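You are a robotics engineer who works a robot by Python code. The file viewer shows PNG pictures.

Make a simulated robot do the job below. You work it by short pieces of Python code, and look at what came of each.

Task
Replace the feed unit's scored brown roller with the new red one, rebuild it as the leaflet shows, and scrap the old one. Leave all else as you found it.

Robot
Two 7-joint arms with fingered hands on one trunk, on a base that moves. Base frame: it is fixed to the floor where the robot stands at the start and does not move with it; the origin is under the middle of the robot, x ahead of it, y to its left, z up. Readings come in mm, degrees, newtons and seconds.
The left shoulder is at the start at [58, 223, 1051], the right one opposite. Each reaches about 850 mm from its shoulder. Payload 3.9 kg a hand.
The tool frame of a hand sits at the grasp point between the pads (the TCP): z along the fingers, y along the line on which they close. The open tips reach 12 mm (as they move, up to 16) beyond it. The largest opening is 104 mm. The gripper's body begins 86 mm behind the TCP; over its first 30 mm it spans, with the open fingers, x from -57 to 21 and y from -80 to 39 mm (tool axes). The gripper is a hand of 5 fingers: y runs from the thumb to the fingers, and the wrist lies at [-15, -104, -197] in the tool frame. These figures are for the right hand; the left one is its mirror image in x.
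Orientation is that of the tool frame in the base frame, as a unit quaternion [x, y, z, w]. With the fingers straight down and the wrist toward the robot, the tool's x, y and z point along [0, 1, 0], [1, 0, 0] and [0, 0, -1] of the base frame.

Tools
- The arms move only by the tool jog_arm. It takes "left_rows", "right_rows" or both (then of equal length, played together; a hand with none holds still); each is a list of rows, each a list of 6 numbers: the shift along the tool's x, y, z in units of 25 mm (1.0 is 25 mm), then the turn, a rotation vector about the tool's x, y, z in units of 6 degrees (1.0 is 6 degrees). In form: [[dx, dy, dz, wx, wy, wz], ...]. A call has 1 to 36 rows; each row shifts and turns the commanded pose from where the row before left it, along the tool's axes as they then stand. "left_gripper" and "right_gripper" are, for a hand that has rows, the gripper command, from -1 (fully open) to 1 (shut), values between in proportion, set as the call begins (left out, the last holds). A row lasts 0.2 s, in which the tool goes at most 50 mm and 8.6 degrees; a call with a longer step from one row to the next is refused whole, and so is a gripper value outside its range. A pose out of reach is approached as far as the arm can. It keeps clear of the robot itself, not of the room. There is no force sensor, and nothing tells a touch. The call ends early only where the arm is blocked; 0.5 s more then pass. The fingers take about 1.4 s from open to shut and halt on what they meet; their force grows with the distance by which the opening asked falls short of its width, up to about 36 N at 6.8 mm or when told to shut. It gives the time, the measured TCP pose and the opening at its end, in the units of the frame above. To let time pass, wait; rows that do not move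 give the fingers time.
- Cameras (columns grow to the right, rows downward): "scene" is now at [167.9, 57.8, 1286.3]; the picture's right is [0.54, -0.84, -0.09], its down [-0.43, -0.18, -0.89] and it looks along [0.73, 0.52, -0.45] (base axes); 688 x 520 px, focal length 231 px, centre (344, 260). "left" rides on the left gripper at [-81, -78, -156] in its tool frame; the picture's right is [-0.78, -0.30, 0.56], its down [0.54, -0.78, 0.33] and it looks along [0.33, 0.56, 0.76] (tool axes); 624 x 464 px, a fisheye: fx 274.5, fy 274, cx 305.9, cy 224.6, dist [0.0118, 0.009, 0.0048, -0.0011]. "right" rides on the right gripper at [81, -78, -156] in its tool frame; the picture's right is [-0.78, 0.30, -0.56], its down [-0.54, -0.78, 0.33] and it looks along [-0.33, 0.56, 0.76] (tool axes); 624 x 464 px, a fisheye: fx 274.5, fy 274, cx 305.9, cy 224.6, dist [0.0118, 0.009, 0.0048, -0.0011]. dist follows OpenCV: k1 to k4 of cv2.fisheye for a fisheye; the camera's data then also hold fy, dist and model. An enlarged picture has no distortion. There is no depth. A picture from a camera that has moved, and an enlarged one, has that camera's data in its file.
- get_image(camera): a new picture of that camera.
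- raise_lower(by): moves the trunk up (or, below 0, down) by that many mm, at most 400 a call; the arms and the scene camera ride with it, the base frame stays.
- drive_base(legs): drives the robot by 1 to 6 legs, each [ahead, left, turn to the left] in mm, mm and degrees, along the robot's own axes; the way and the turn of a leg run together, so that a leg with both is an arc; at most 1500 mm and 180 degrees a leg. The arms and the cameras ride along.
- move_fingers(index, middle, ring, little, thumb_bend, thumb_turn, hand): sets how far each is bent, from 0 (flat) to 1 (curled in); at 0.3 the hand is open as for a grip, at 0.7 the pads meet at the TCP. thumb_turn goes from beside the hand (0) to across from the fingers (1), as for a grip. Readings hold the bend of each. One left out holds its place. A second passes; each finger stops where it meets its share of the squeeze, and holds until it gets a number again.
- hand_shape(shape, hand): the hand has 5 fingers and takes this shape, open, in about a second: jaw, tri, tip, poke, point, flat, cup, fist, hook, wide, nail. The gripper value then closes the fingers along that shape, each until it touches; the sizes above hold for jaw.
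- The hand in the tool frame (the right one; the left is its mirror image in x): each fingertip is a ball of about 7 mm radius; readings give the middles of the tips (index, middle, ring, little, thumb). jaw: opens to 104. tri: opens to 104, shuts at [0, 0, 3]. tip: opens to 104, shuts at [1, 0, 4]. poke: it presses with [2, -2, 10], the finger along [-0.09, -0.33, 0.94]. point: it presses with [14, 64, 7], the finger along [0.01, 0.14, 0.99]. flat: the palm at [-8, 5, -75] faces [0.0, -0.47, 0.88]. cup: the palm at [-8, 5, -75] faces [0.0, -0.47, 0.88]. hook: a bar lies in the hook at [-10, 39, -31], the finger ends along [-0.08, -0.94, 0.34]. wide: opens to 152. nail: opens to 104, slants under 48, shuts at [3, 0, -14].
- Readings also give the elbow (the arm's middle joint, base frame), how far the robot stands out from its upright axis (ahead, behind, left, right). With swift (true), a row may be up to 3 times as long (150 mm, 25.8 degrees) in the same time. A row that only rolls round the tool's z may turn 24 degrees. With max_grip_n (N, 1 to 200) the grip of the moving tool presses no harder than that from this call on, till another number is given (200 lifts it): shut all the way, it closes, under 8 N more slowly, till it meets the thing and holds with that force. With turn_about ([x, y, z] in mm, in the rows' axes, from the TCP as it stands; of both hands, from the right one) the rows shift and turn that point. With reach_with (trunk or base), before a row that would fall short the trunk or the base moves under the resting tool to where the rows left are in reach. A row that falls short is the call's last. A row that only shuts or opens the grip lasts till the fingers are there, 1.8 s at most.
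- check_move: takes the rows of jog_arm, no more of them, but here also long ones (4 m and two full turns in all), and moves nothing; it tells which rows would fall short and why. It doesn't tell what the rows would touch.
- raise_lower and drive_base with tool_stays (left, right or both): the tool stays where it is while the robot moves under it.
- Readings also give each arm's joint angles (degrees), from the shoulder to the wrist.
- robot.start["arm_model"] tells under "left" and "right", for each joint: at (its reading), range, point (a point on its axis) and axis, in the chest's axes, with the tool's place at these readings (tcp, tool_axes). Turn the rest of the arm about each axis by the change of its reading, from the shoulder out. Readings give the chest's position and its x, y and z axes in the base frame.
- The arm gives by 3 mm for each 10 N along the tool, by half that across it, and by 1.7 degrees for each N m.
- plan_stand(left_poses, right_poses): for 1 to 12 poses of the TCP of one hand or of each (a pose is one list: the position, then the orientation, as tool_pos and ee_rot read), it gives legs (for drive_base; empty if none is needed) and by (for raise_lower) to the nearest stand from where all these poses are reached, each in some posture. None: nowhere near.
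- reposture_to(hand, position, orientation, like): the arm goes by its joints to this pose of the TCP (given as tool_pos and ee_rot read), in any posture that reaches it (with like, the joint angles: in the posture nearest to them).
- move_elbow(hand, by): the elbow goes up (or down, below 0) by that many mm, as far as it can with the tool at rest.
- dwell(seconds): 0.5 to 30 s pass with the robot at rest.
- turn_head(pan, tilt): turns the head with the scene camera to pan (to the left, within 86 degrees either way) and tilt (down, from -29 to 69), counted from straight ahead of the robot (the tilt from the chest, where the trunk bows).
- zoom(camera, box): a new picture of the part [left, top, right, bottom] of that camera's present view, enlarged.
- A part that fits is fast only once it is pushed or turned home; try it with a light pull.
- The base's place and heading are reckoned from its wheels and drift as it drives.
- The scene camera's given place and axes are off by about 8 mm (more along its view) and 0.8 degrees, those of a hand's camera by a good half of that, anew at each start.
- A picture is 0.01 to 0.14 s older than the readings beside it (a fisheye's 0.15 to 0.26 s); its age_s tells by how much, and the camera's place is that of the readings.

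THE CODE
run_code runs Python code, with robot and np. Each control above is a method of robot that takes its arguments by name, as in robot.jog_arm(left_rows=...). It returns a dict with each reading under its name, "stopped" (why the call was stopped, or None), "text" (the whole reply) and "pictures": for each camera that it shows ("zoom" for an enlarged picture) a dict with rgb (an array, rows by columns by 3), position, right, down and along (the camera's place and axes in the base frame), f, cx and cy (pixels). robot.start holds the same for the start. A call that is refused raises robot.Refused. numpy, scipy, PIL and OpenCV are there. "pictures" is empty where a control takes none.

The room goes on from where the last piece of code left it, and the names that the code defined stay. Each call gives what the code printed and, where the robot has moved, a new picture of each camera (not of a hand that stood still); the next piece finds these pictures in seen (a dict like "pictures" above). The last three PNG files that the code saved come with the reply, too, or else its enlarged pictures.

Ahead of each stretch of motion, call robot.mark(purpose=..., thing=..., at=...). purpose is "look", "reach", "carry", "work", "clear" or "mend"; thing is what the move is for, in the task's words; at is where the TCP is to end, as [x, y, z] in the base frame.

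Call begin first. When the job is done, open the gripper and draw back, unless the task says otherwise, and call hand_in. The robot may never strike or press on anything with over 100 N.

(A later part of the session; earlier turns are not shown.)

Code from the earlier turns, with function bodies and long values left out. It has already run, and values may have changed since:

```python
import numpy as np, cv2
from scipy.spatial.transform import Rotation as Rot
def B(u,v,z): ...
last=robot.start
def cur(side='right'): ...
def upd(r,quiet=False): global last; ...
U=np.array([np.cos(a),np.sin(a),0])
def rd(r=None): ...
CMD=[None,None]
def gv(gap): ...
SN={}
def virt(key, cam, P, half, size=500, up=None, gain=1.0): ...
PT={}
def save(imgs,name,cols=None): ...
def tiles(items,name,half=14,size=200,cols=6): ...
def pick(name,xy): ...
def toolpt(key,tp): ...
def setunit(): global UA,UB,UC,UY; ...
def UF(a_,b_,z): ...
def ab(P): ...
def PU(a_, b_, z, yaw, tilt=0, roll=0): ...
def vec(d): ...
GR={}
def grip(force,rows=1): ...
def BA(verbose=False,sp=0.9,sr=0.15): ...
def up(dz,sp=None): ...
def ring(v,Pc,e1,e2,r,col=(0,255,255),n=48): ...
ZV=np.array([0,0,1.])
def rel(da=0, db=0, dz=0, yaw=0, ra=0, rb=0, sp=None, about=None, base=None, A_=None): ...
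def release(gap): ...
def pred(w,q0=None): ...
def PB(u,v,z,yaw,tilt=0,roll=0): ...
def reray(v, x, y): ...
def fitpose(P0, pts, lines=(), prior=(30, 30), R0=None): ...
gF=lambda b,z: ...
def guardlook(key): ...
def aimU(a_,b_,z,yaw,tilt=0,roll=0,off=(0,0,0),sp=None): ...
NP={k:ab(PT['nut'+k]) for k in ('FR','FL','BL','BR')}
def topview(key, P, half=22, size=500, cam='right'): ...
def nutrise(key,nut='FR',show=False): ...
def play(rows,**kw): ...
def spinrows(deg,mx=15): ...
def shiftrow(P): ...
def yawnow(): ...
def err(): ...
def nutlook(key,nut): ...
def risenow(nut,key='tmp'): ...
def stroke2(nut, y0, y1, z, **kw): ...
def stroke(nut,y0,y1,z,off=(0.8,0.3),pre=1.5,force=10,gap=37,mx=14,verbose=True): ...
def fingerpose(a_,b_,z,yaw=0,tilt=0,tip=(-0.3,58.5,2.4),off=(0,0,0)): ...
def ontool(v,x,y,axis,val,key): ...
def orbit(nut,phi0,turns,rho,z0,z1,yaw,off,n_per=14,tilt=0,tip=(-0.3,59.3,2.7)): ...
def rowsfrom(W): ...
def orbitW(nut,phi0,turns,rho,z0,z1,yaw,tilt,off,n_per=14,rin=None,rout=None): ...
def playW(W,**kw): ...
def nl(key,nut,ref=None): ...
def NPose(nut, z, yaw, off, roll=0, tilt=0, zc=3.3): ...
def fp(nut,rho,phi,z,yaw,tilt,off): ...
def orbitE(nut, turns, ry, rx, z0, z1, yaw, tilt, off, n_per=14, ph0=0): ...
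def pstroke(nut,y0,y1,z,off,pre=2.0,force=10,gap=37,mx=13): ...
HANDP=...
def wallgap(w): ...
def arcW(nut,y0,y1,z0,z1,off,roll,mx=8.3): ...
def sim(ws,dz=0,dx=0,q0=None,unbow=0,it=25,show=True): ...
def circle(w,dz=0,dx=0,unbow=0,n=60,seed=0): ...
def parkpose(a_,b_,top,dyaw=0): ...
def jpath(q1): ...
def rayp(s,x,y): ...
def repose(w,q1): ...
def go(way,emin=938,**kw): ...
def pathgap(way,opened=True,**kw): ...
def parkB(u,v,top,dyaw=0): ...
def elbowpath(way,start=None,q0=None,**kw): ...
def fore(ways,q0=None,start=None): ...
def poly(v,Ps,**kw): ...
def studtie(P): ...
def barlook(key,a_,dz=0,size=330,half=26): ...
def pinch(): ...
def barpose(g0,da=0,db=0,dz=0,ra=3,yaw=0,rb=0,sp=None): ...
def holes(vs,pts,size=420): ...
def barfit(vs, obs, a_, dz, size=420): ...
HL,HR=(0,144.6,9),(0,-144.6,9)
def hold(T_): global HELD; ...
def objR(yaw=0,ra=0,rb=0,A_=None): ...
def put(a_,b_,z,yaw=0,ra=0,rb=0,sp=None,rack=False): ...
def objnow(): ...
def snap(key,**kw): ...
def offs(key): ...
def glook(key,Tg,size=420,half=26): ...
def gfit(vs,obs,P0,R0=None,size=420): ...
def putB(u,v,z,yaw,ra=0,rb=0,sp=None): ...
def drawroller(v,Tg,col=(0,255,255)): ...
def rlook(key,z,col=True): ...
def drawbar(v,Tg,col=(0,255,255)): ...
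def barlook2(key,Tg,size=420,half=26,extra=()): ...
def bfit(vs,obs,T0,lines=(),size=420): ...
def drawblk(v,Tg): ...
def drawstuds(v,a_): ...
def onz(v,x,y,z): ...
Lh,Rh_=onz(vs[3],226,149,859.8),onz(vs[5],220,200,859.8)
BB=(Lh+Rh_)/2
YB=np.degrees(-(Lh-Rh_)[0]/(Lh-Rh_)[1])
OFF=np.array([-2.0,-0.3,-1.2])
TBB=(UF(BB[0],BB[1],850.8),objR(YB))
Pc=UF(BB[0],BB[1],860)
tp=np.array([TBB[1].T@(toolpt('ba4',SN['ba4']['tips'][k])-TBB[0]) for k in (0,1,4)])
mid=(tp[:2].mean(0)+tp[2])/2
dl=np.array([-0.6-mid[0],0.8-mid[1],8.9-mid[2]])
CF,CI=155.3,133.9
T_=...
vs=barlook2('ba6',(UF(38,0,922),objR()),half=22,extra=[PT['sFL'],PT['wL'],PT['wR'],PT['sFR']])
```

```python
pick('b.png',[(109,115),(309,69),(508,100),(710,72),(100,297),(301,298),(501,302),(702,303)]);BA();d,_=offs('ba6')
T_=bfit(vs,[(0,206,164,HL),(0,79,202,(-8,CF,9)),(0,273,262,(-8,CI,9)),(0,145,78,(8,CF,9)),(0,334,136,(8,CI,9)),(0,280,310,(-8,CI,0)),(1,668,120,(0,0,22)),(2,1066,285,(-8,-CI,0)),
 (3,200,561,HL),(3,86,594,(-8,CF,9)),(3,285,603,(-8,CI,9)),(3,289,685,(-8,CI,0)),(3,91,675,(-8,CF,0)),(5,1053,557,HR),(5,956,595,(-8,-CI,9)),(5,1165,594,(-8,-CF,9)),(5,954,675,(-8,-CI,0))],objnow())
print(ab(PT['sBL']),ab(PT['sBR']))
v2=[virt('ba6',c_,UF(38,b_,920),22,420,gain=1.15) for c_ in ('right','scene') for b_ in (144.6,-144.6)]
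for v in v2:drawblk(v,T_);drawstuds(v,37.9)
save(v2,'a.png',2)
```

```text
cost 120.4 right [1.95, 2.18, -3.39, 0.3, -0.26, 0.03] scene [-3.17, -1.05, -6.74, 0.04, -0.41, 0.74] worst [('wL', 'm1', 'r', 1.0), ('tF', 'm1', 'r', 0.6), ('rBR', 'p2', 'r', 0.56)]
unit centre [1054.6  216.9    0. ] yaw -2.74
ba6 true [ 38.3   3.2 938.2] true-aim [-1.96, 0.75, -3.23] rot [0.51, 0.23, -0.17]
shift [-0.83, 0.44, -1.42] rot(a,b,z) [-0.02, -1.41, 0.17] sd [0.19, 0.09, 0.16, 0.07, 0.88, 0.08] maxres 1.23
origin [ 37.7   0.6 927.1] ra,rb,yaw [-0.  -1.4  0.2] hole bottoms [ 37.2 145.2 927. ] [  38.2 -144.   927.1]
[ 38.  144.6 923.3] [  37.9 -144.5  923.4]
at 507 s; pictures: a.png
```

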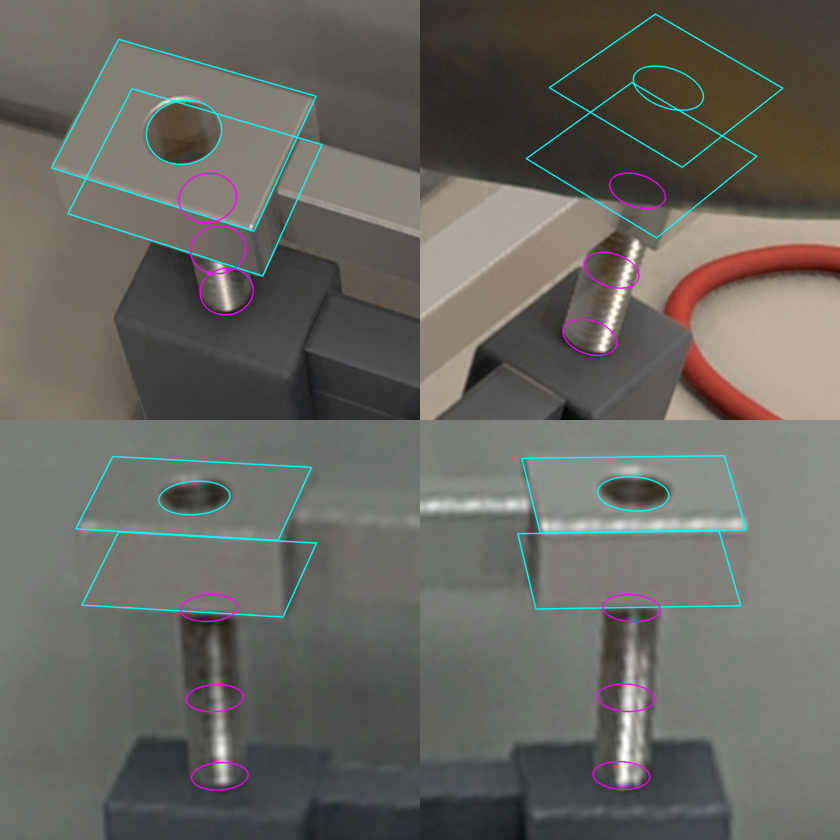

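```python
hold((UF(37.7,0.45,927.2),objR(0.15,0,-1.0)))
go([put(38.0,0,925.5,0,sp=2),put(38.0,0,918.5,0,sp=2.5)],step=2.5,hold=2)
vs=barlook2('ba7',(UF(38,0,916),objR()),half=22)
```

```text
elbow low [ 797.  -20. 1042.] leaflet 999.0 end q [ 93.  63. -66.  71.  46. -84.  55.] ikerr 0.0
t 508.5 uvz [1093.   217.2  930.1] gap 0.5 q [ 92.  64. -66.  72.  47. -84.  56.] elbow [ 799.  -19. 1041.]
 bend [0.69, 0.69, 1.0, 1.0, 0.69, 1.0] tips [[9.4, 6.7, 3.8], [-7.9, 7.3, 4.7], [-25.1, -3.9, -66.6], [-36.8, -6.5, -70.6], [0.3, -10.3, 3.6]]
 err uvz [-2.53, 0.29, -2.55] rot(u,v,z) [0.58, 0.4, 0.17]
ba7 rest pose [1094.2  216.9  930.4] minus aim [-1.34, 0.0, -2.25] [0.57, 0.32, 0.07]
at 509 s; pictures: scene, right, a.png
```

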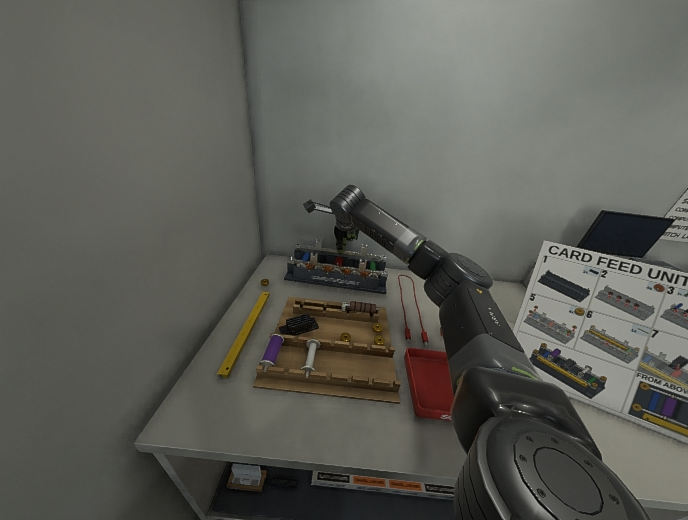

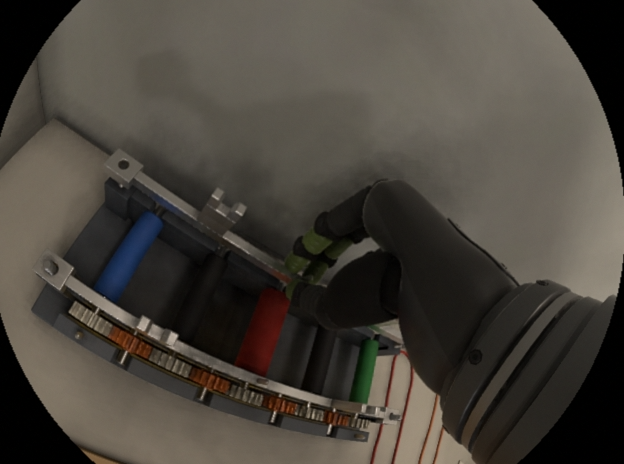

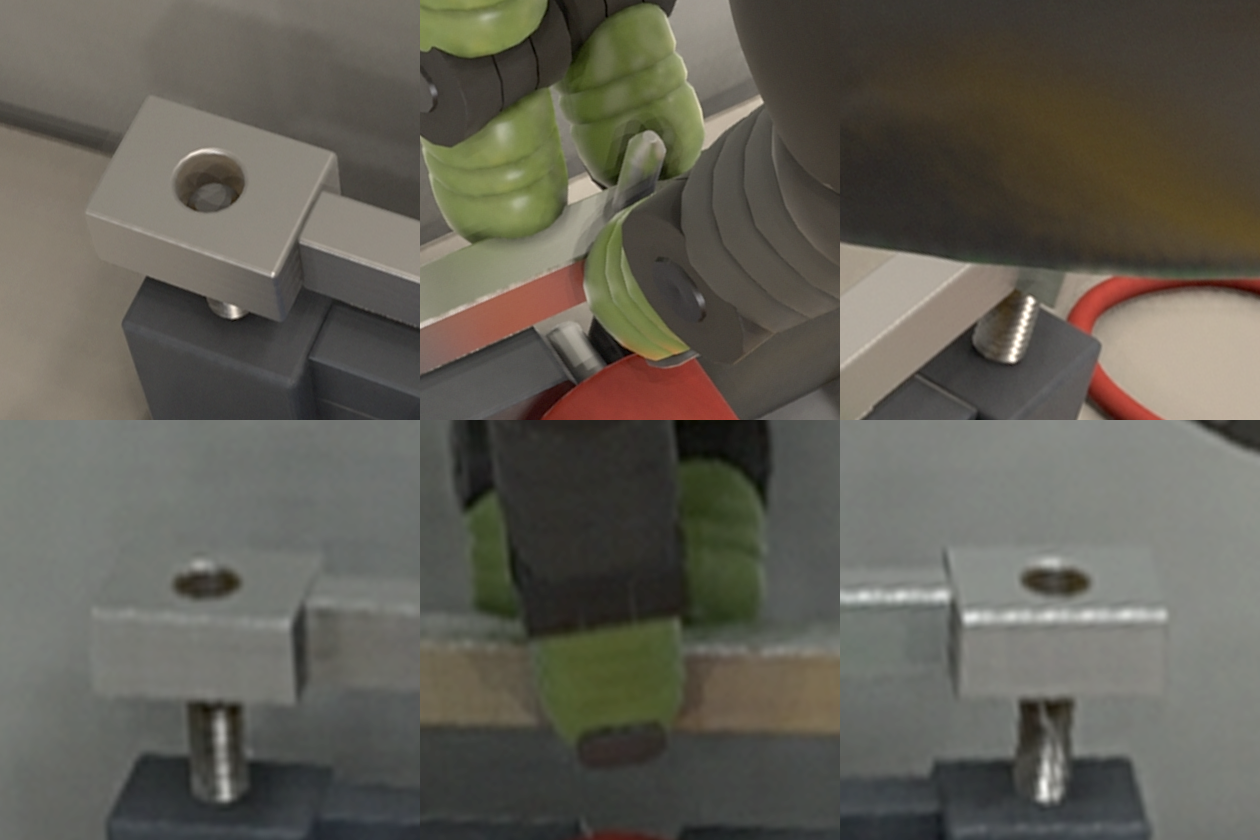

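```python
go([put(38.0,0,909,0,sp=3)],step=3,quiet=True);print(err())
robot.mark(purpose='clear',thing='back bar',at=list(up(45)[0]))
release(13)
vs=barlook2('ba8',(UF(38,0,906),objR()),half=22)
```

```text
[-2.6 -0.7 -2.1]
t 511.1 uvz [1092.7  216.7  922.2] gap 12.2 q [ 91.  64. -66.  73.  47. -83.  56.] elbow [ 794.  -21. 1039.]
 bend [0.64, 0.65, 0.96, 0.97, 0.65, 1.0] tips [[9.8, 14.7, 3.9], [-8.2, 14.5, 4.4], [-24.5, -6.7, -56.2], [-35.4, -8.5, -63.0], [0.4, -15.2, 2.3]]
ba8 rest pose [1092.3  217.1  922.1] minus aim [-3.2, 0.19, -1.02] [0.6, 0.34, -0.08]
at 511 s; pictures: scene, right, a.png
```

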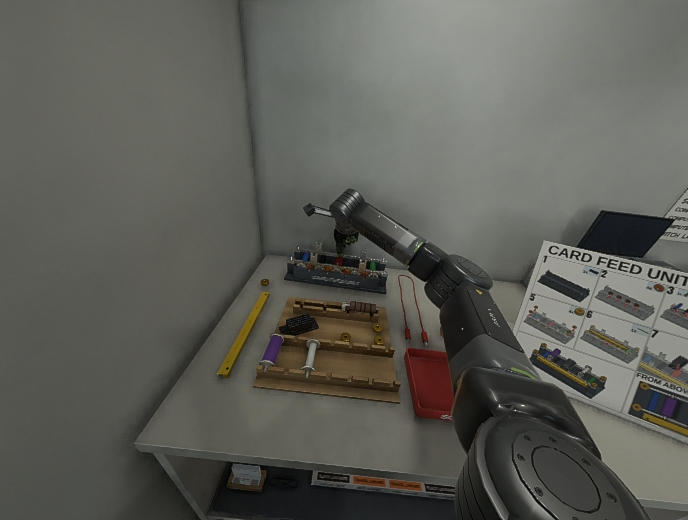

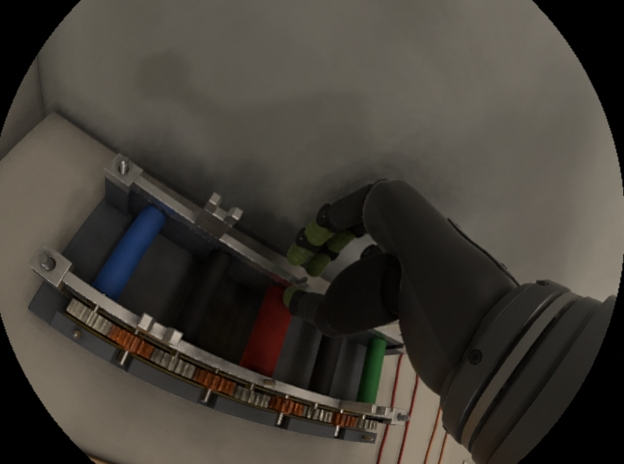

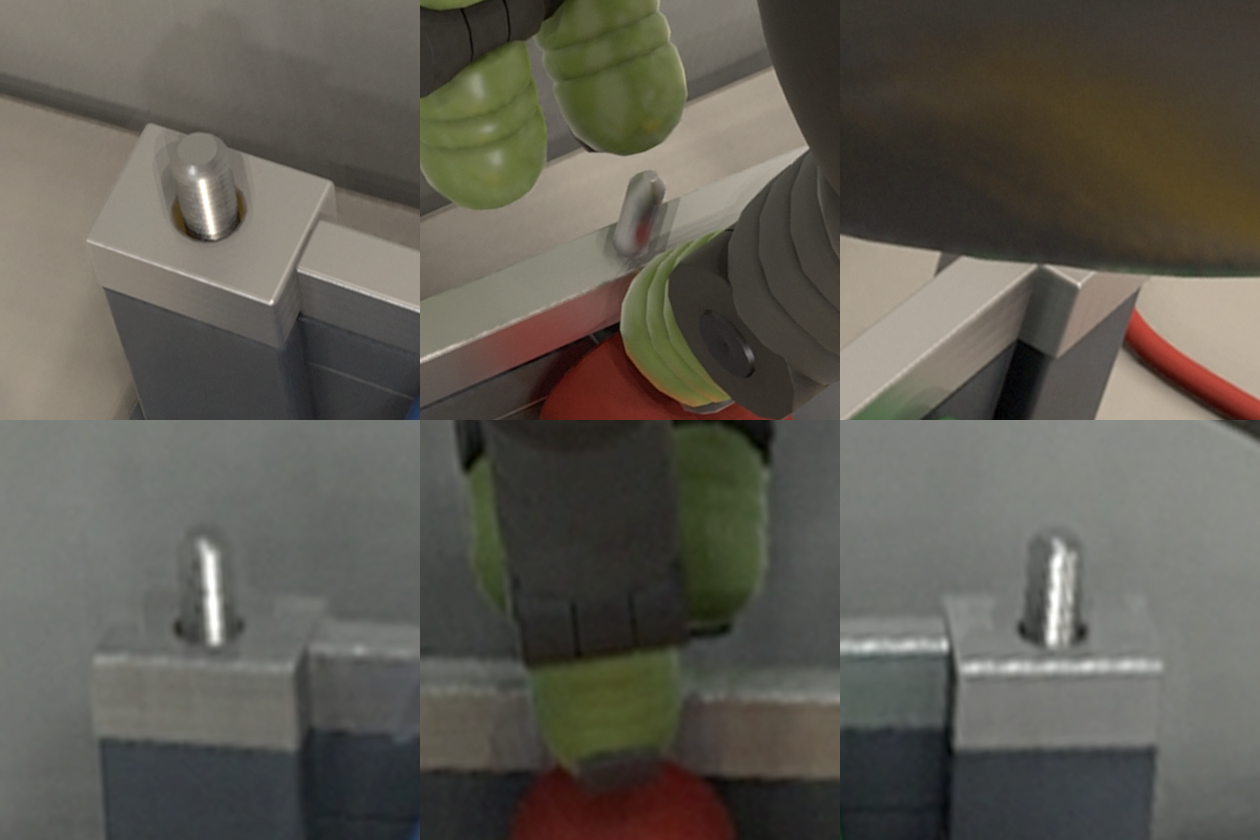

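```python
nb=ab(B(961,428,865.2));NP['kBL']=np.array(nb);print(nb)
OFF=np.array([-3.0,0,-1.3])
hov=NPose('kBL',884,90,OFF,-35)
robot.mark(purpose='reach',thing='back left thumb nut',at=list(NPose('kBL',865,90,OFF,-35)[0]))
wm=NPose('kBL',968,75,(-25,40,0),-30)
fore([[up(20,8),up(45),wm],[NPose('kBL',930,90,OFF,-35),hov]])
go([up(20,8),rel(-6,0,46),wm],rstep=8,step=40)
r=upd(robot.hand_shape(shape='tip',hand='right'))
go([NPose('kBL',935,88,OFF+[0,8,0],-35)+(14,),hov+(14,)],gap=38,hold=2)
def nutlook(key,P,extra=(),half=24,size=500,tips=True):
    snap(key,rbox=None,sbox=None,rP=[P]+list(extra),sP=[P])
    vs=[virt(key,c_,P,half,size,gain=1.15) for c_ in ('right','scene')];save(vs,'a.png');return vs
vs=nutlook('na0',UF(*NP['kBL'])+ZV*4,[PT['rBL'],PT['sFL'],PT['wL'],PT['sBL']],half=36,size=600)
tiles([(n,'na0','right') for n in ('wL','sFL','sBL','rBL')],'b.png',cols=4,size=200,half=10)
```

```text
[-103.6  206.4  865.2]
  low [ 797.  -20. 1041.] end [ 803.   33. 1054.] [ 98.  54. -71.  86.  57. -73.  -2.] err 0.0
  low [ 801.   33. 1019.] end [ 801.   33. 1019.] [ 88.  53. -74.  89.  54. -57.  -9.] err 0.0
elbow low [ 797.  -20. 1041.] leaflet 999.0 end q [ 98.  54. -71.  86.  57. -73.  -2.] ikerr 0.0
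t 515.3 uvz [980.3 385.  966.6] gap 12.2 q [ 99.  55. -72.  87.  58. -73.  -2.] elbow [ 803.   33. 1052.]
 bend [0.64, 0.65, 0.95, 0.97, 0.65, 1.0] tips [[9.8, 14.7, 3.9], [-8.2, 14.5, 4.4], [-25.2, -7.3, -54.4], [-37.3, -7.9, -62.2], [0.4, -15.2, 2.3]]
 err uvz [-2.18, -2.35, -0.96] rot(u,v,z) [0.34, 0.44, 0.11]
elbow low [ 802.   32. 1020.] leaflet 999.0 end q [ 90.  54. -75.  89.  54. -57.  -9.] ikerr 0.0
t 518.8 uvz [959.8 426.9 884. ] gap 35.3 q [ 90.  55. -76.  90.  55. -57.  -8.] elbow [ 801.   30. 1020.]
 bend [0.55, 0.93, 0.95, 0.96, 0.56, 1.0] tips [[-0.2, 25.7, 5.1], [-9.2, -3.9, -46.7], [-25.2, -7.3, -54.4], [-36.6, -7.9, -62.3], [0.5, -26.6, 3.0]]
 err uvz [-2.32, -1.01, -0.7] rot(u,v,z) [0.24, 0.1, 0.07]
na0 rest pose [961.3 426.6 884.6] minus aim [-0.84, -1.34, -0.13] [0.37, 0.23, -0.11]
at 519 s; pictures: scene, right, a.png, b.png
```

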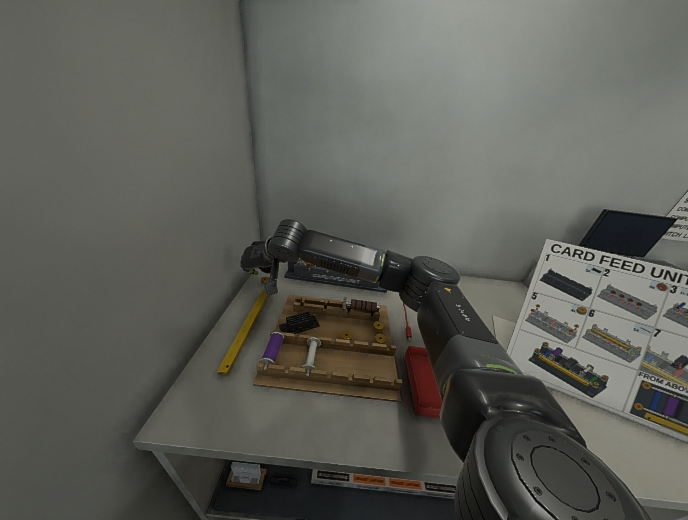

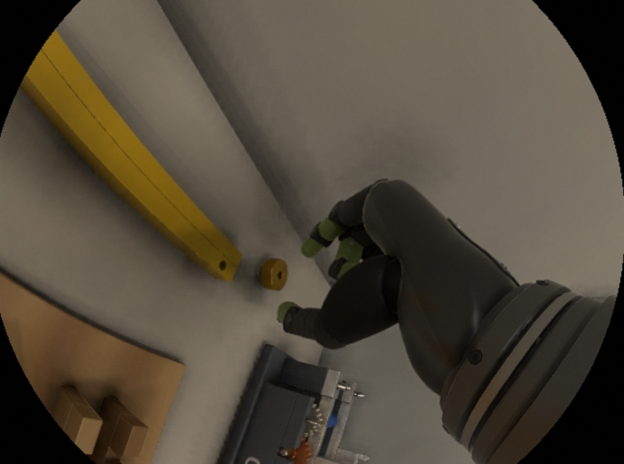

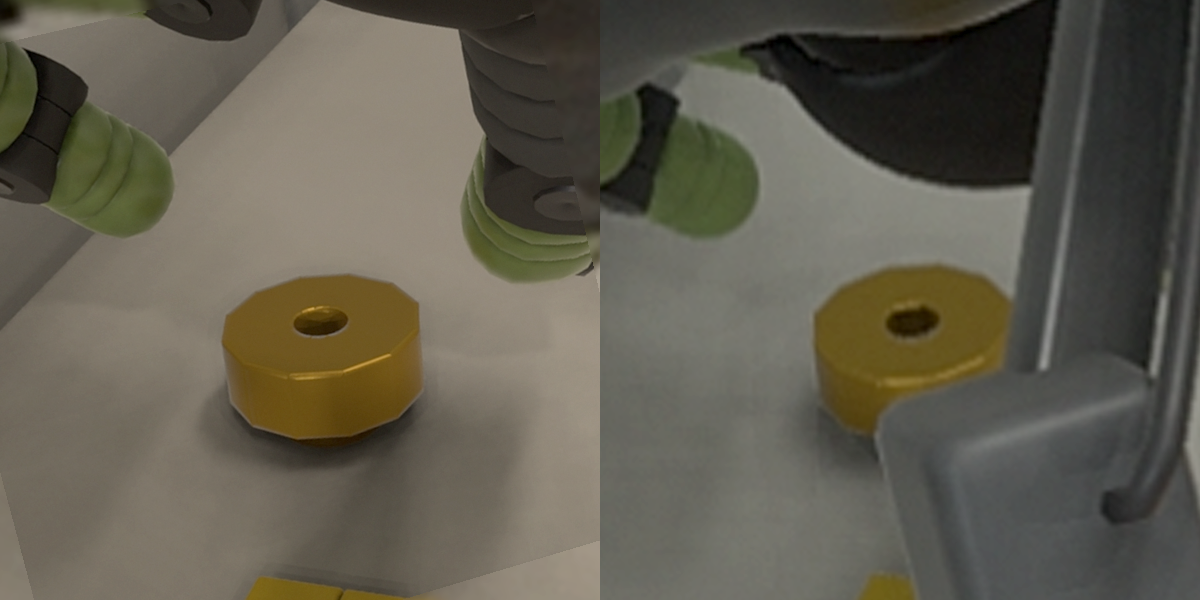

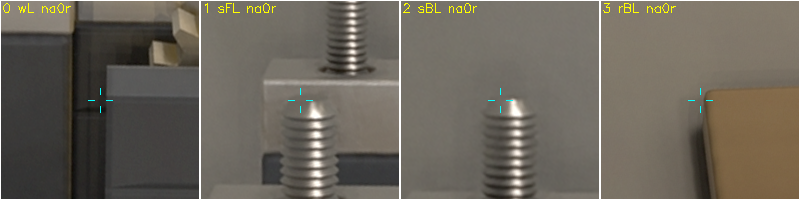

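```python
pick('b.png',[(106,97),(310,99),(510,99),(706,90)]);BA();d,_=offs('na0')
def tipsmid(key):return np.mean([ab(toolpt(key,SN[key]['tips'][k])) for k in (0,4)],0)
def pinchc(key):return ab(toolpt(key,np.array([0.3,0,3.3])))
n1,n2=onz(vs[0],321,321,865.2),onz(vs[1],312,320,865.2);print(n1,n2,tipsmid('na0'),pinchc('na0'))
nt=(n1+n2)/2;dl=nt+[0,0,-3.8]-pinchc('na0');print(dl)
assert abs(dl[0])<5 and abs(dl[1])<5 and -25<dl[2]<-12
go([rel(dl[0],dl[1],dl[2]*0.4,sp=7),rel(dl[0],dl[1],dl[2],sp=7)])
grip(10);print(err())
def holdnut(top):
    global NH
    NH=(CMD[0]-UF(*top),CMD[1].copy(),yawn())
def yawn():
    y=CMD[1][:,1];return np.degrees(np.arctan2(y@UB,y@UA))
def nutput(nut,top,yaw,da=0,db=0,sp=None):
    Rz=Rot.from_rotvec(ZV*np.radians(yaw-NH[2])).as_matrix();w=(UF(NP[nut][0]+da,NP[nut][1]+db,top)+Rz@NH[0],Rz@NH[1]);return w+(sp,) if sp else w
holdnut(nt)
robot.mark(purpose='carry',thing='back left thumb nut',at=list(nutput('BL',929.4,108)[0]))
go([up(14,7),nutput('BL',935,94,-125,52),nutput('BL',958,102,-50,20),nutput('BL',955,108,-3,0,sp=16),nutput('BL',942.5,108,0,0,sp=6)],hold=2)
def studlook(key,nut,z=931,half=22,size=600):
    ex=[PT['s'+n] for n in ('FL','FR','BL','BR') if n!=nut]+[PT['wL'],PT['wR']]
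    P=UF(*NP[nut][:2],z);snap(key,rbox=None,sbox=None,rP=[P]+ex,sP=[P])
    vs=[virt(key,c_,P,half,size,gain=1.15) for c_ in ('right','scene')];save(vs,'a.png');return vs
vs=studlook('na1','BL',927)
```

```text
cost 122.3 right [1.96, 2.3, -3.45, 0.3, -0.26, 0.05] scene [-3.42, -1.21, -6.45, 0.04, -0.39, 0.75] worst [('wL', 'm1', 'r', 0.97), ('tF', 'm1', 'r', 0.6), ('rBR', 'p2', 'r', 0.55)]
unit centre [1054.6  216.8    0. ] yaw -2.76
na0 true [-104.6  205.6  884.7] true-aim [-2.0, -0.8, -0.04] rot [0.33, 0.22, -0.06]
[-102.5  205.8  865.2] [-101.9  206.   865.2] [-102.4  205.2  881.3] [-103.   205.6  881.8]
[  0.8   0.2 -20.4]
elbow low [ 801.   32. 1013.] leaflet 999.0 end q [ 89.  54. -76.  89.  53. -55.  -7.] ikerr 0.0
t 520.0 uvz [959.9 427.3 863.2] gap 35.3 q [ 88.  55. -76.  90.  53. -55.  -7.] elbow [ 803.   33. 1012.]
 bend [0.55, 0.93, 0.95, 0.96, 0.56, 1.0] tips [[-0.2, 25.7, 5.1], [-9.2, -3.9, -46.7], [-25.2, -7.3, -54.4], [-36.6, -7.9, -62.3], [0.5, -26.6, 3.0]]
 err uvz [-2.96, -0.85, -1.12] rot(u,v,z) [0.24, 0.1, 0.07]
t 521.6 uvz [961.2 426.7 863.1] gap 17.2 q [ 88.  55. -76.  90.  53. -54.  -7.] elbow [ 803.   33. 1012.]
 bend [0.64, 0.97, 0.99, 1.0, 0.62, 1.0] tips [[0.3, 13.7, 4.0], [-9.3, -3.8, -53.2], [-25.0, -7.3, -61.0], [-36.2, -6.8, -66.5], [-0.1, -18.4, 3.5]]
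[-1.6 -1.6 -1.2]
elbow low [ 802.   32. 1015.] leaflet 999.0 end q [ 96.  52. -66.  49.  95. -60. -77.] ikerr 0.0
t 525.5 uvz [1096.5  359.6  939.7] gap 17.2 q [ 95.  53. -66.  51.  96. -59. -76.] elbow [ 806.   42. 1044.]
 bend [0.64, 1.0, 1.0, 1.0, 0.62, 1.0] tips [[0.3, 13.7, 4.0], [-7.5, -1.2, -58.5], [-25.6, -4.1, -66.3], [-37.5, -5.9, -71.3], [-0.1, -18.4, 3.5]]
 err uvz [-3.18, -0.78, -1.92] rot(u,v,z) [0.45, 0.41, -0.08]
na1 rest pose [1096.7  360.2  940.1] minus aim [-2.96, -0.24, -1.48] [0.53, 0.44, -0.21]
at 526 s; pictures: scene, right, a.png
```

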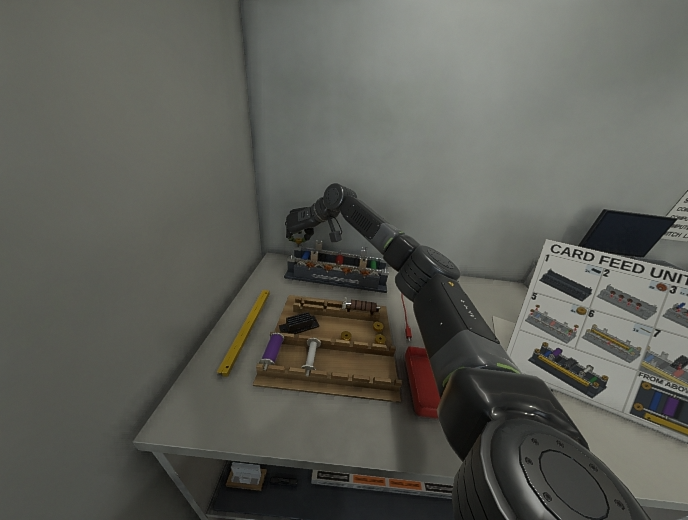

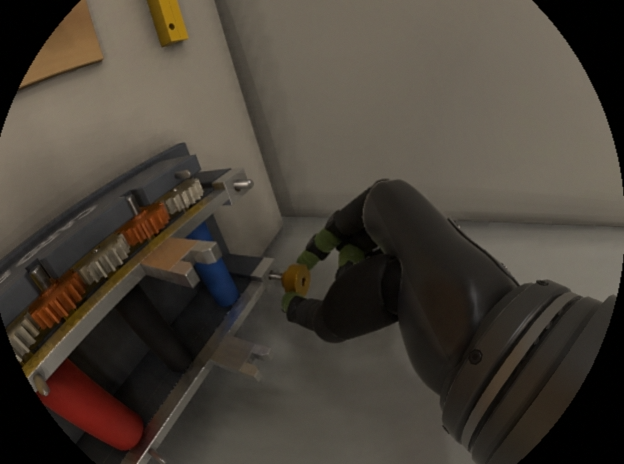

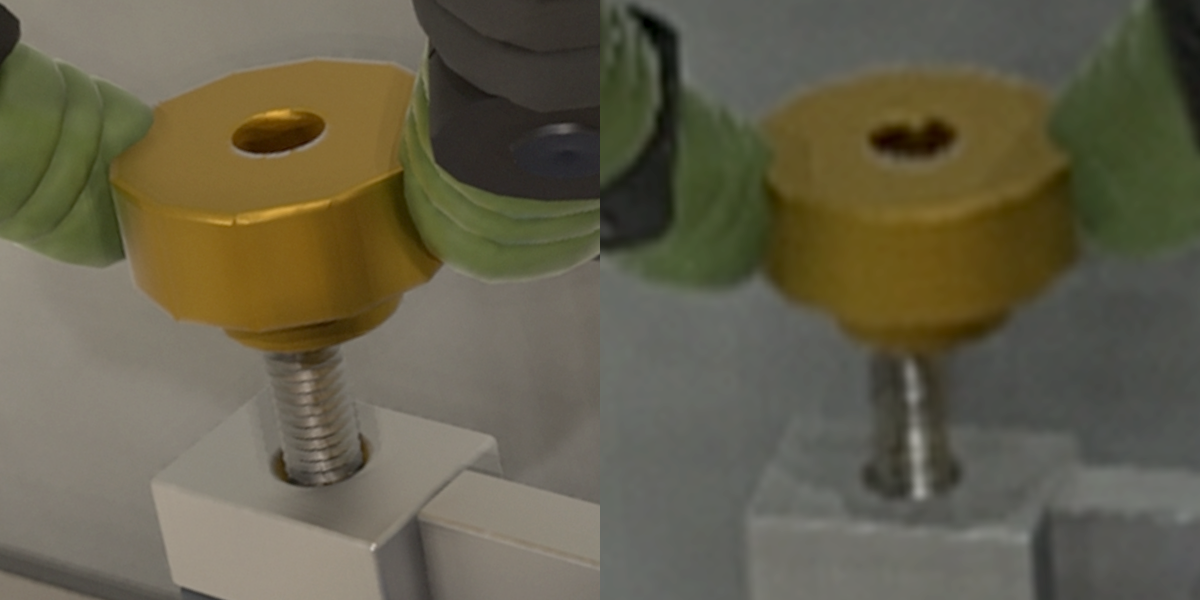

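```python
def reltri(vs,refP,refs,pts):
    A=np.zeros((3,3));b=np.zeros(3);rs=[]
    for v,r_,p in zip(vs,refs,pts):
        o,dr=reray(v,*r_);sh=(refP-o)-dr*((refP-o)@dr);o=o+sh;dd=reray(v,*p)[1]
        M=np.eye(3)-np.outer(dd,dd);A+=M;b+=M@o;rs.append((o,M))
    X=np.linalg.solve(A,b);return ab(X),round(float(np.linalg.norm(rs[0][1]@(X-rs[0][0]))),2)
def nutmeas(vs,nut,refs,top,bot,zref=911.6):
    P=UF(*NP[nut][:2],zref);t,e1=reltri(vs,P,refs,top);b_,e2=reltri(vs,P,refs,bot)
    print('top',(t-[NP[nut][0],NP[nut][1],0]).round(1),e1,'bottom',(b_-[NP[nut][0],NP[nut][1],0]).round(1),e2);return t,b_
for n in ('FL','FR','BL','BR'):NP[n]=np.r_[ab(PT['s'+n])[:2],926.4]
print({n:NP[n] for n in ('FL','FR','BL','BR')})
t,b_=nutmeas(vs,'BL',[(321,460),(312.5,476)],[(279,133),(312,141)],[(312.5,314),(324,312)])
def drawnut(v,T,ax=ZV,col=(0,255,255)):
    e1=np.cross(UB,ax);e1/=np.linalg.norm(e1);e2=np.cross(ax,e1)
    for dz,r_ in ((0,3.4),(0,12.4),(-9.6,12.4),(-14.4,6.7)):ring(v,T+ax*dz,e1,e2,r_,col)
v2=[virt('na1',c_,UF(*NP['BL'][:2],927),22,600,gain=1.15) for c_ in ('right','scene')]
for v in v2:
    drawnut(v,UF(*t))
    for z in (911.6,922.7):ring(v,UF(*NP['BL'][:2],z),UA,UB,3,(255,0,255))
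save(v2,'a.png')
```

```text
{'FL': array([-37.8, 144.5, 926.4]), 'FR': array([ -37.7, -144.5,  926.4]), 'BL': array([ 38. , 144.5, 926.4]), 'BR': array([  37.9, -144.4,  926.4])}
top [  1.3  -1.1 938.8] 0.18 bottom [  0.9  -1.3 924.6] 0.28
at 526 s; pictures: a.png
```

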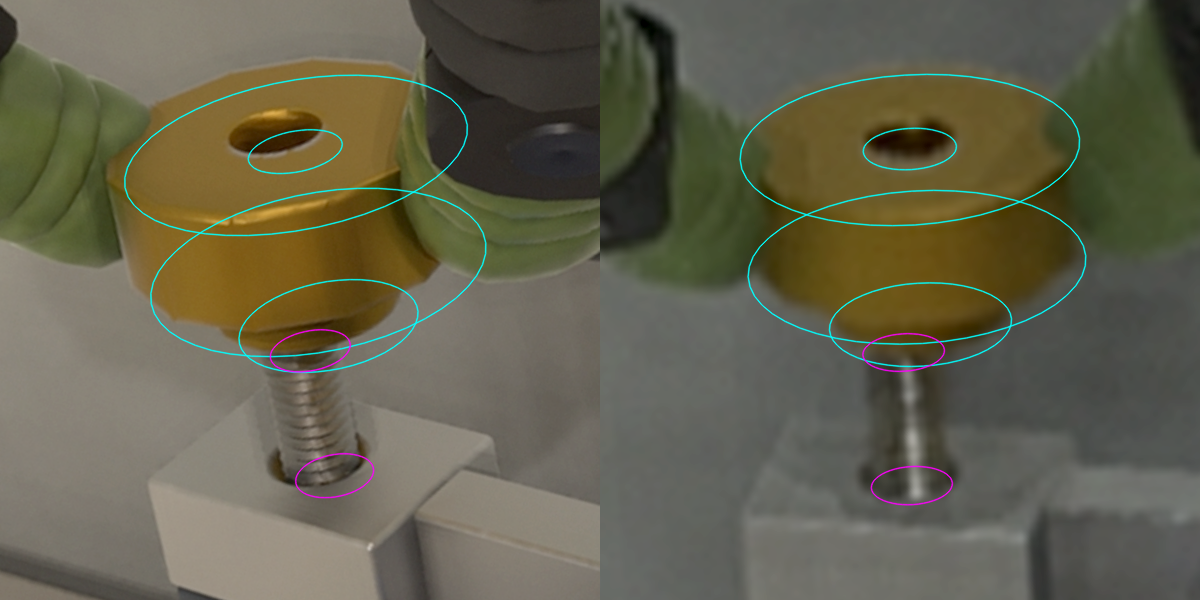

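```python
holdnut(t+[0,0,0.6])
go([nutput('BL',938.6,108,0.1,0,sp=1.5),nutput('BL',929.0,108,0.1,0,sp=3)],step=3,hold=2);print(err())
vs=studlook('na2','BL',921)
```

```text
elbow low [ 803.   42. 1039.] leaflet 999.0 end q [ 94.  52. -66.  50.  95. -58. -77.] ikerr 0.0
t 527.1 uvz [1096.8  360.5  929.2] gap 15.7 q [ 94.  53. -66.  51.  96. -58. -76.] elbow [ 805.   39. 1038.]
 bend [0.63, 1.0, 1.0, 1.0, 0.62, 1.0] tips [[-0.1, 15.0, 3.8], [-7.5, -1.2, -58.5], [-25.6, -4.1, -66.3], [-37.5, -5.9, -71.3], [0.8, -18.3, 3.1]]
 err uvz [-1.68, -1.06, -2.0] rot(u,v,z) [0.45, 0.41, -0.08]
[-1.6 -1.1 -2. ]
na2 rest pose [1097.7  360.4  929.2] minus aim [-0.83, -1.1, -2.05] [0.44, 0.52, -0.23]
at 527 s; pictures: scene, right, a.png
```

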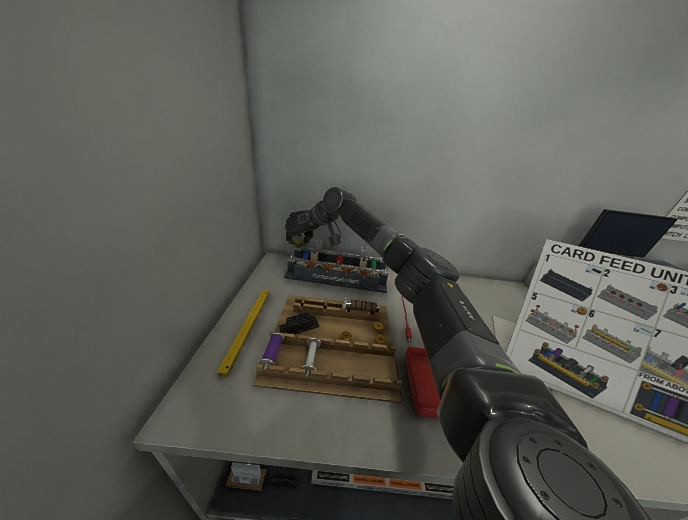

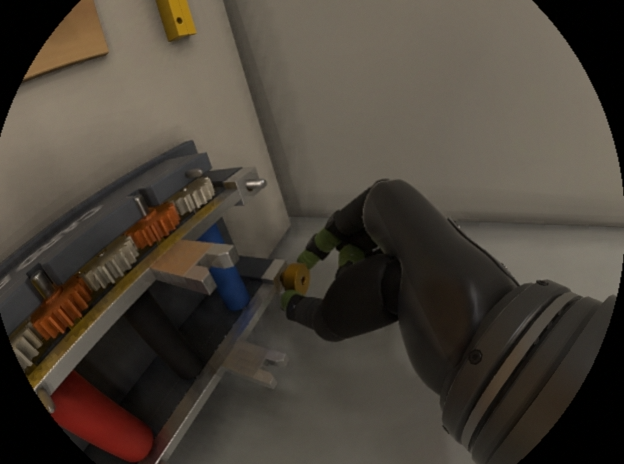

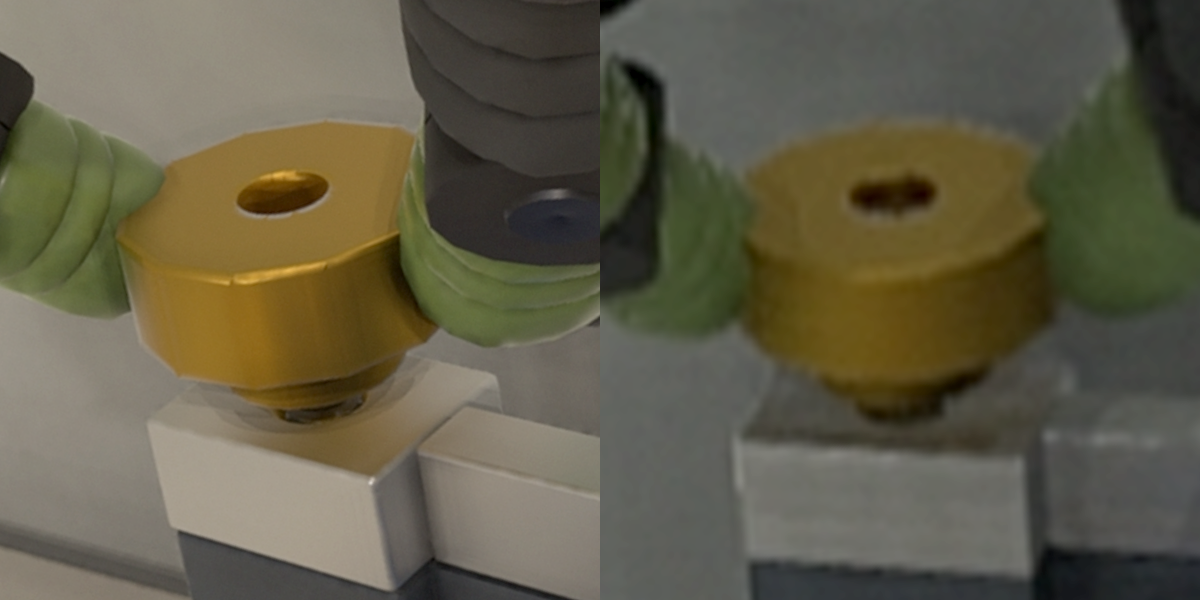

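```python
def spinW(deg,dz,mx=8.3):
    tp=np.array(last['right_fingertips']);c_=(tp[0]+tp[4])/2;c_[0]=0.3;c_[2]=3.4;piv=CMD[0]+CMD[1]@c_
    n=int(np.ceil(abs(deg)/mx+0.9));w=np.ones(n);w[0]=.6;w[-1]=.5;s=np.cumsum(w)/w.sum()
    return [rel(dz=dz*min(1,0.5+k),yaw=deg*k,about=piv) for k in s]
def spin(deg,dz,hold=1,mx=8.3):
    W=spinW(deg,dz,mx);t=robot.check_move(right_rows=rowsfrom(W))['text'][:200]
    assert t.startswith('every'),t
    print('wall',min(wallgap(w) for w in W));playW(W+[W[-1]]*hold);rd();p,Rm=cur();print(err(),'rot',vec(np.degrees(Rot.from_matrix(Rm@CMD[1].T).as_rotvec())).round(2))
robot.mark(purpose='work',thing='back left thumb nut',at=list(CMD[0]))
spin(-74,-1.6)
snap('na3',rbox=None,sbox=None,rP=[UF(*NP['BL'][:2],919)],sP=[UF(*NP['BL'][:2],915)])
save([virt(k,'right',UF(*NP['BL'][:2],919),22,450,gain=1.3) for k in ('c0','c4','na3')],'a.png',3)
```

```text
wall 5.7
t 529.5 uvz [1098.4  362.1  929. ] gap 15.1 q [102.  35. -81.  45.  40. -77.  18.] elbow [ 788.  144. 1062.]
 bend [0.62, 1.0, 1.0, 1.0, 0.63, 1.0] tips [[0.1, 14.4, 4.8], [-7.5, -1.2, -58.5], [-25.6, -4.1, -66.3], [-37.5, -5.9, -71.3], [0.0, -17.1, 2.6]]
[-2.6 -0.8 -0.6] rot [0.4 0.4 0.3]
na3 rest pose [1097.7  362.2  928.9] minus aim [-3.45, -0.53, -0.71] [0.48, 0.27, 0.16]
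at 529 s; pictures: scene, right, a.png
```

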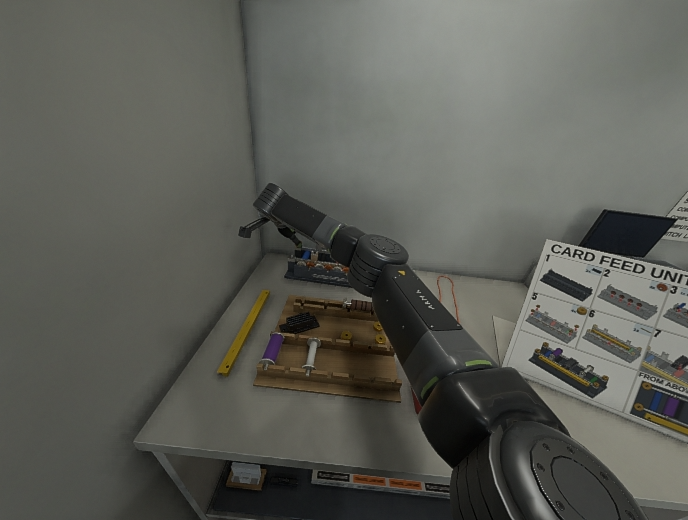

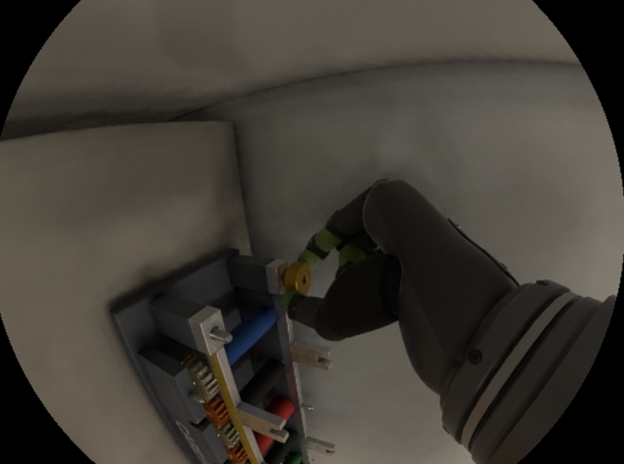

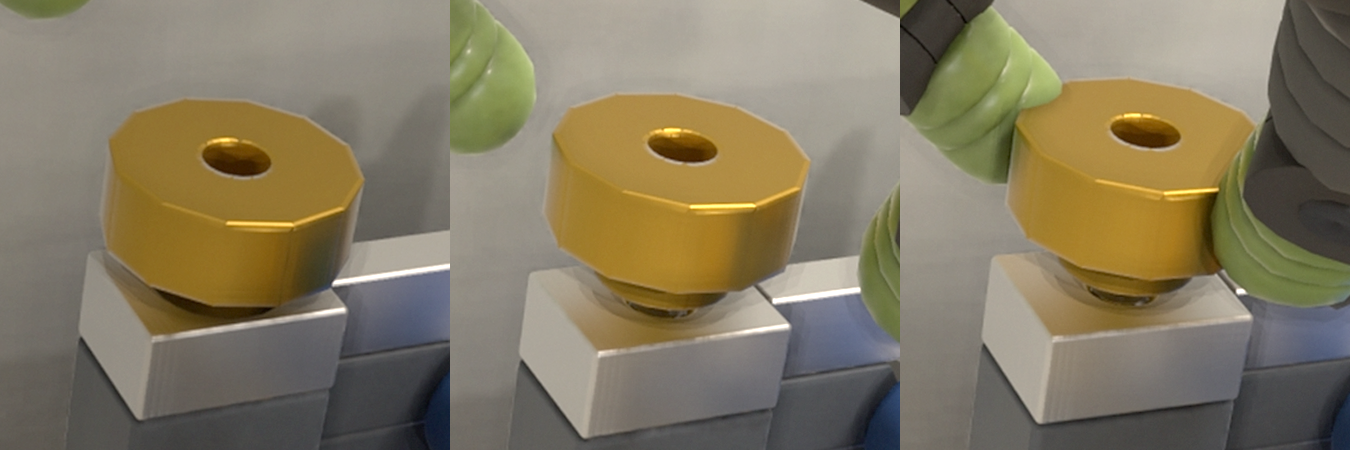

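```python
from scipy.spatial.transform import Slerp
def tiprows(nut,Rend,rho_end,z_end,y0,y1,off,n,rho_mid,phi0,phi1,v=7.0):
    # keep the index tip near the rim while the hand opens or closes from tip y0 to y1 (v mm a row)
    sl=Slerp([0,1],Rot.from_matrix([CMD[1],Rend]));W=[];G=[]
    tip0=ab(CMD[0]+CMD[1]@np.array([0.3,y0,3.8]))+off;r0=np.hypot(*(tip0[:2]-NP[nut][:2]))
    for k in range(1,n+1):
        f=k/n;s=f*f*(3-2*f)*0.5+0.5*f;Rm=sl(s).as_matrix();y=y0+np.sign(y1-y0)*min(abs(y1-y0),v*k)
        rho=np.interp(f,[0,0.3,0.75,1],[r0,rho_mid,rho_mid,rho_end]);phi=np.radians(phi0+(phi1-phi0)*s);z=tip0[2]+(z_end-tip0[2])*s+2.0*np.sin(np.pi*f)
        P=UF(NP[nut][0]+rho*np.cos(phi)-off[0],NP[nut][1]+rho*np.sin(phi)-off[1],z-off[2])
        w=(P-Rm@np.array([0.3,y,3.8]),Rm);W.append(w)
        H=np.vstack([HANDP[[0,5,6,9,10]],[[x,y+dy,z_] for x in(-9,9) for dy,z_ in((8,6),(np.interp(y,[15,55],[19,9]),-10),(np.interp(y,[15,55],[31,6]),-36))]])
        G.append(round(1146-((w[0]+(Rm@H.T).T)@U).max()))
    print('wall',G,'thumb',[ab(w[0]+w[1]@np.array([0,-min(56,abs(y0+np.sign(y1-y0)*min(abs(y1-y0),v*(k+1)))),3])).round().tolist() for k,w in enumerate(W)][1::2])
    return W
OF2=np.array([-1.8,-0.5,-0.6]);YO=10
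W=tiprows('BL',PU(0,0,0,YO,6)[1],16,925.5,14.5,54,OF2,9,23,yawn(),YO)
R_=rowsfrom(W);print(np.abs(np.array(R_)[:,:3]).max()*25,np.linalg.norm(np.array(R_)[:,3:],axis=1).max()*6)
```

```text
wall [8, 10, 10, 10, 11, 11, 11, 14, 17] thumb [[9.0, 127.0, 928.0], [-17.0, 121.0, 930.0], [-41.0, 121.0, 934.0], [-47.0, 127.0, 937.0]]
6.863635431027236 6.047457530571079
at 529 s; pictures: none, as the robot has not moved
```

```python
playW(W+[fp('BL',14,YO,925.5,YO,6,OF2)],right_gripper=gv(97));rd()
W=orbitE('BL',-4,13.9,11.6,925.5,923.6,YO,6,OF2)
playW(W+[W[-1]]);rd();print(err())
snap('na4',rbox=None,sbox=None,rP=[PT['nutBL']],sP=[UF(*NP['BL'][:2],915)])
save([virt(k,c_,UF(*NP['BL'][:2],919),20,400,gain=1.3) for c_ in ('scene','right') for k in ('c2','c3','na4')],'a.png',3)
```

```text
t 531.9 uvz [1062.5  354.3  935.2] gap 97.4 q [100.  43. -68.  51.  54. -85.  46.] elbow [ 800.   99. 1060.]
 bend [0.3, 0.93, 0.95, 0.96, 0.33, 0.98] tips [[0.5, 57.0, 3.2], [-7.8, -3.2, -48.1], [-25.3, -7.3, -55.9], [-36.2, -8.1, -61.8], [-0.5, -57.6, 3.5]]
t 544.6 uvz [1060.1  352.3  932.3] gap 92.2 q [ 99.  43. -68.  51.  53. -85.  45.] elbow [ 799.  101. 1059.]
 bend [0.32, 0.93, 0.95, 0.96, 0.33, 0.97] tips [[-0.3, 57.1, 1.7], [-7.8, -3.2, -48.1], [-25.3, -7.3, -55.9], [-36.2, -8.1, -61.8], [0.1, -55.7, 3.0]]
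[-2.2 -2.3 -1.5]
na4 rest pose [1062.6  353.7  931.7] minus aim [0.24, -0.76, -2.08] [0.32, 0.27, -0.18]
at 545 s; pictures: scene, right, a.png
```

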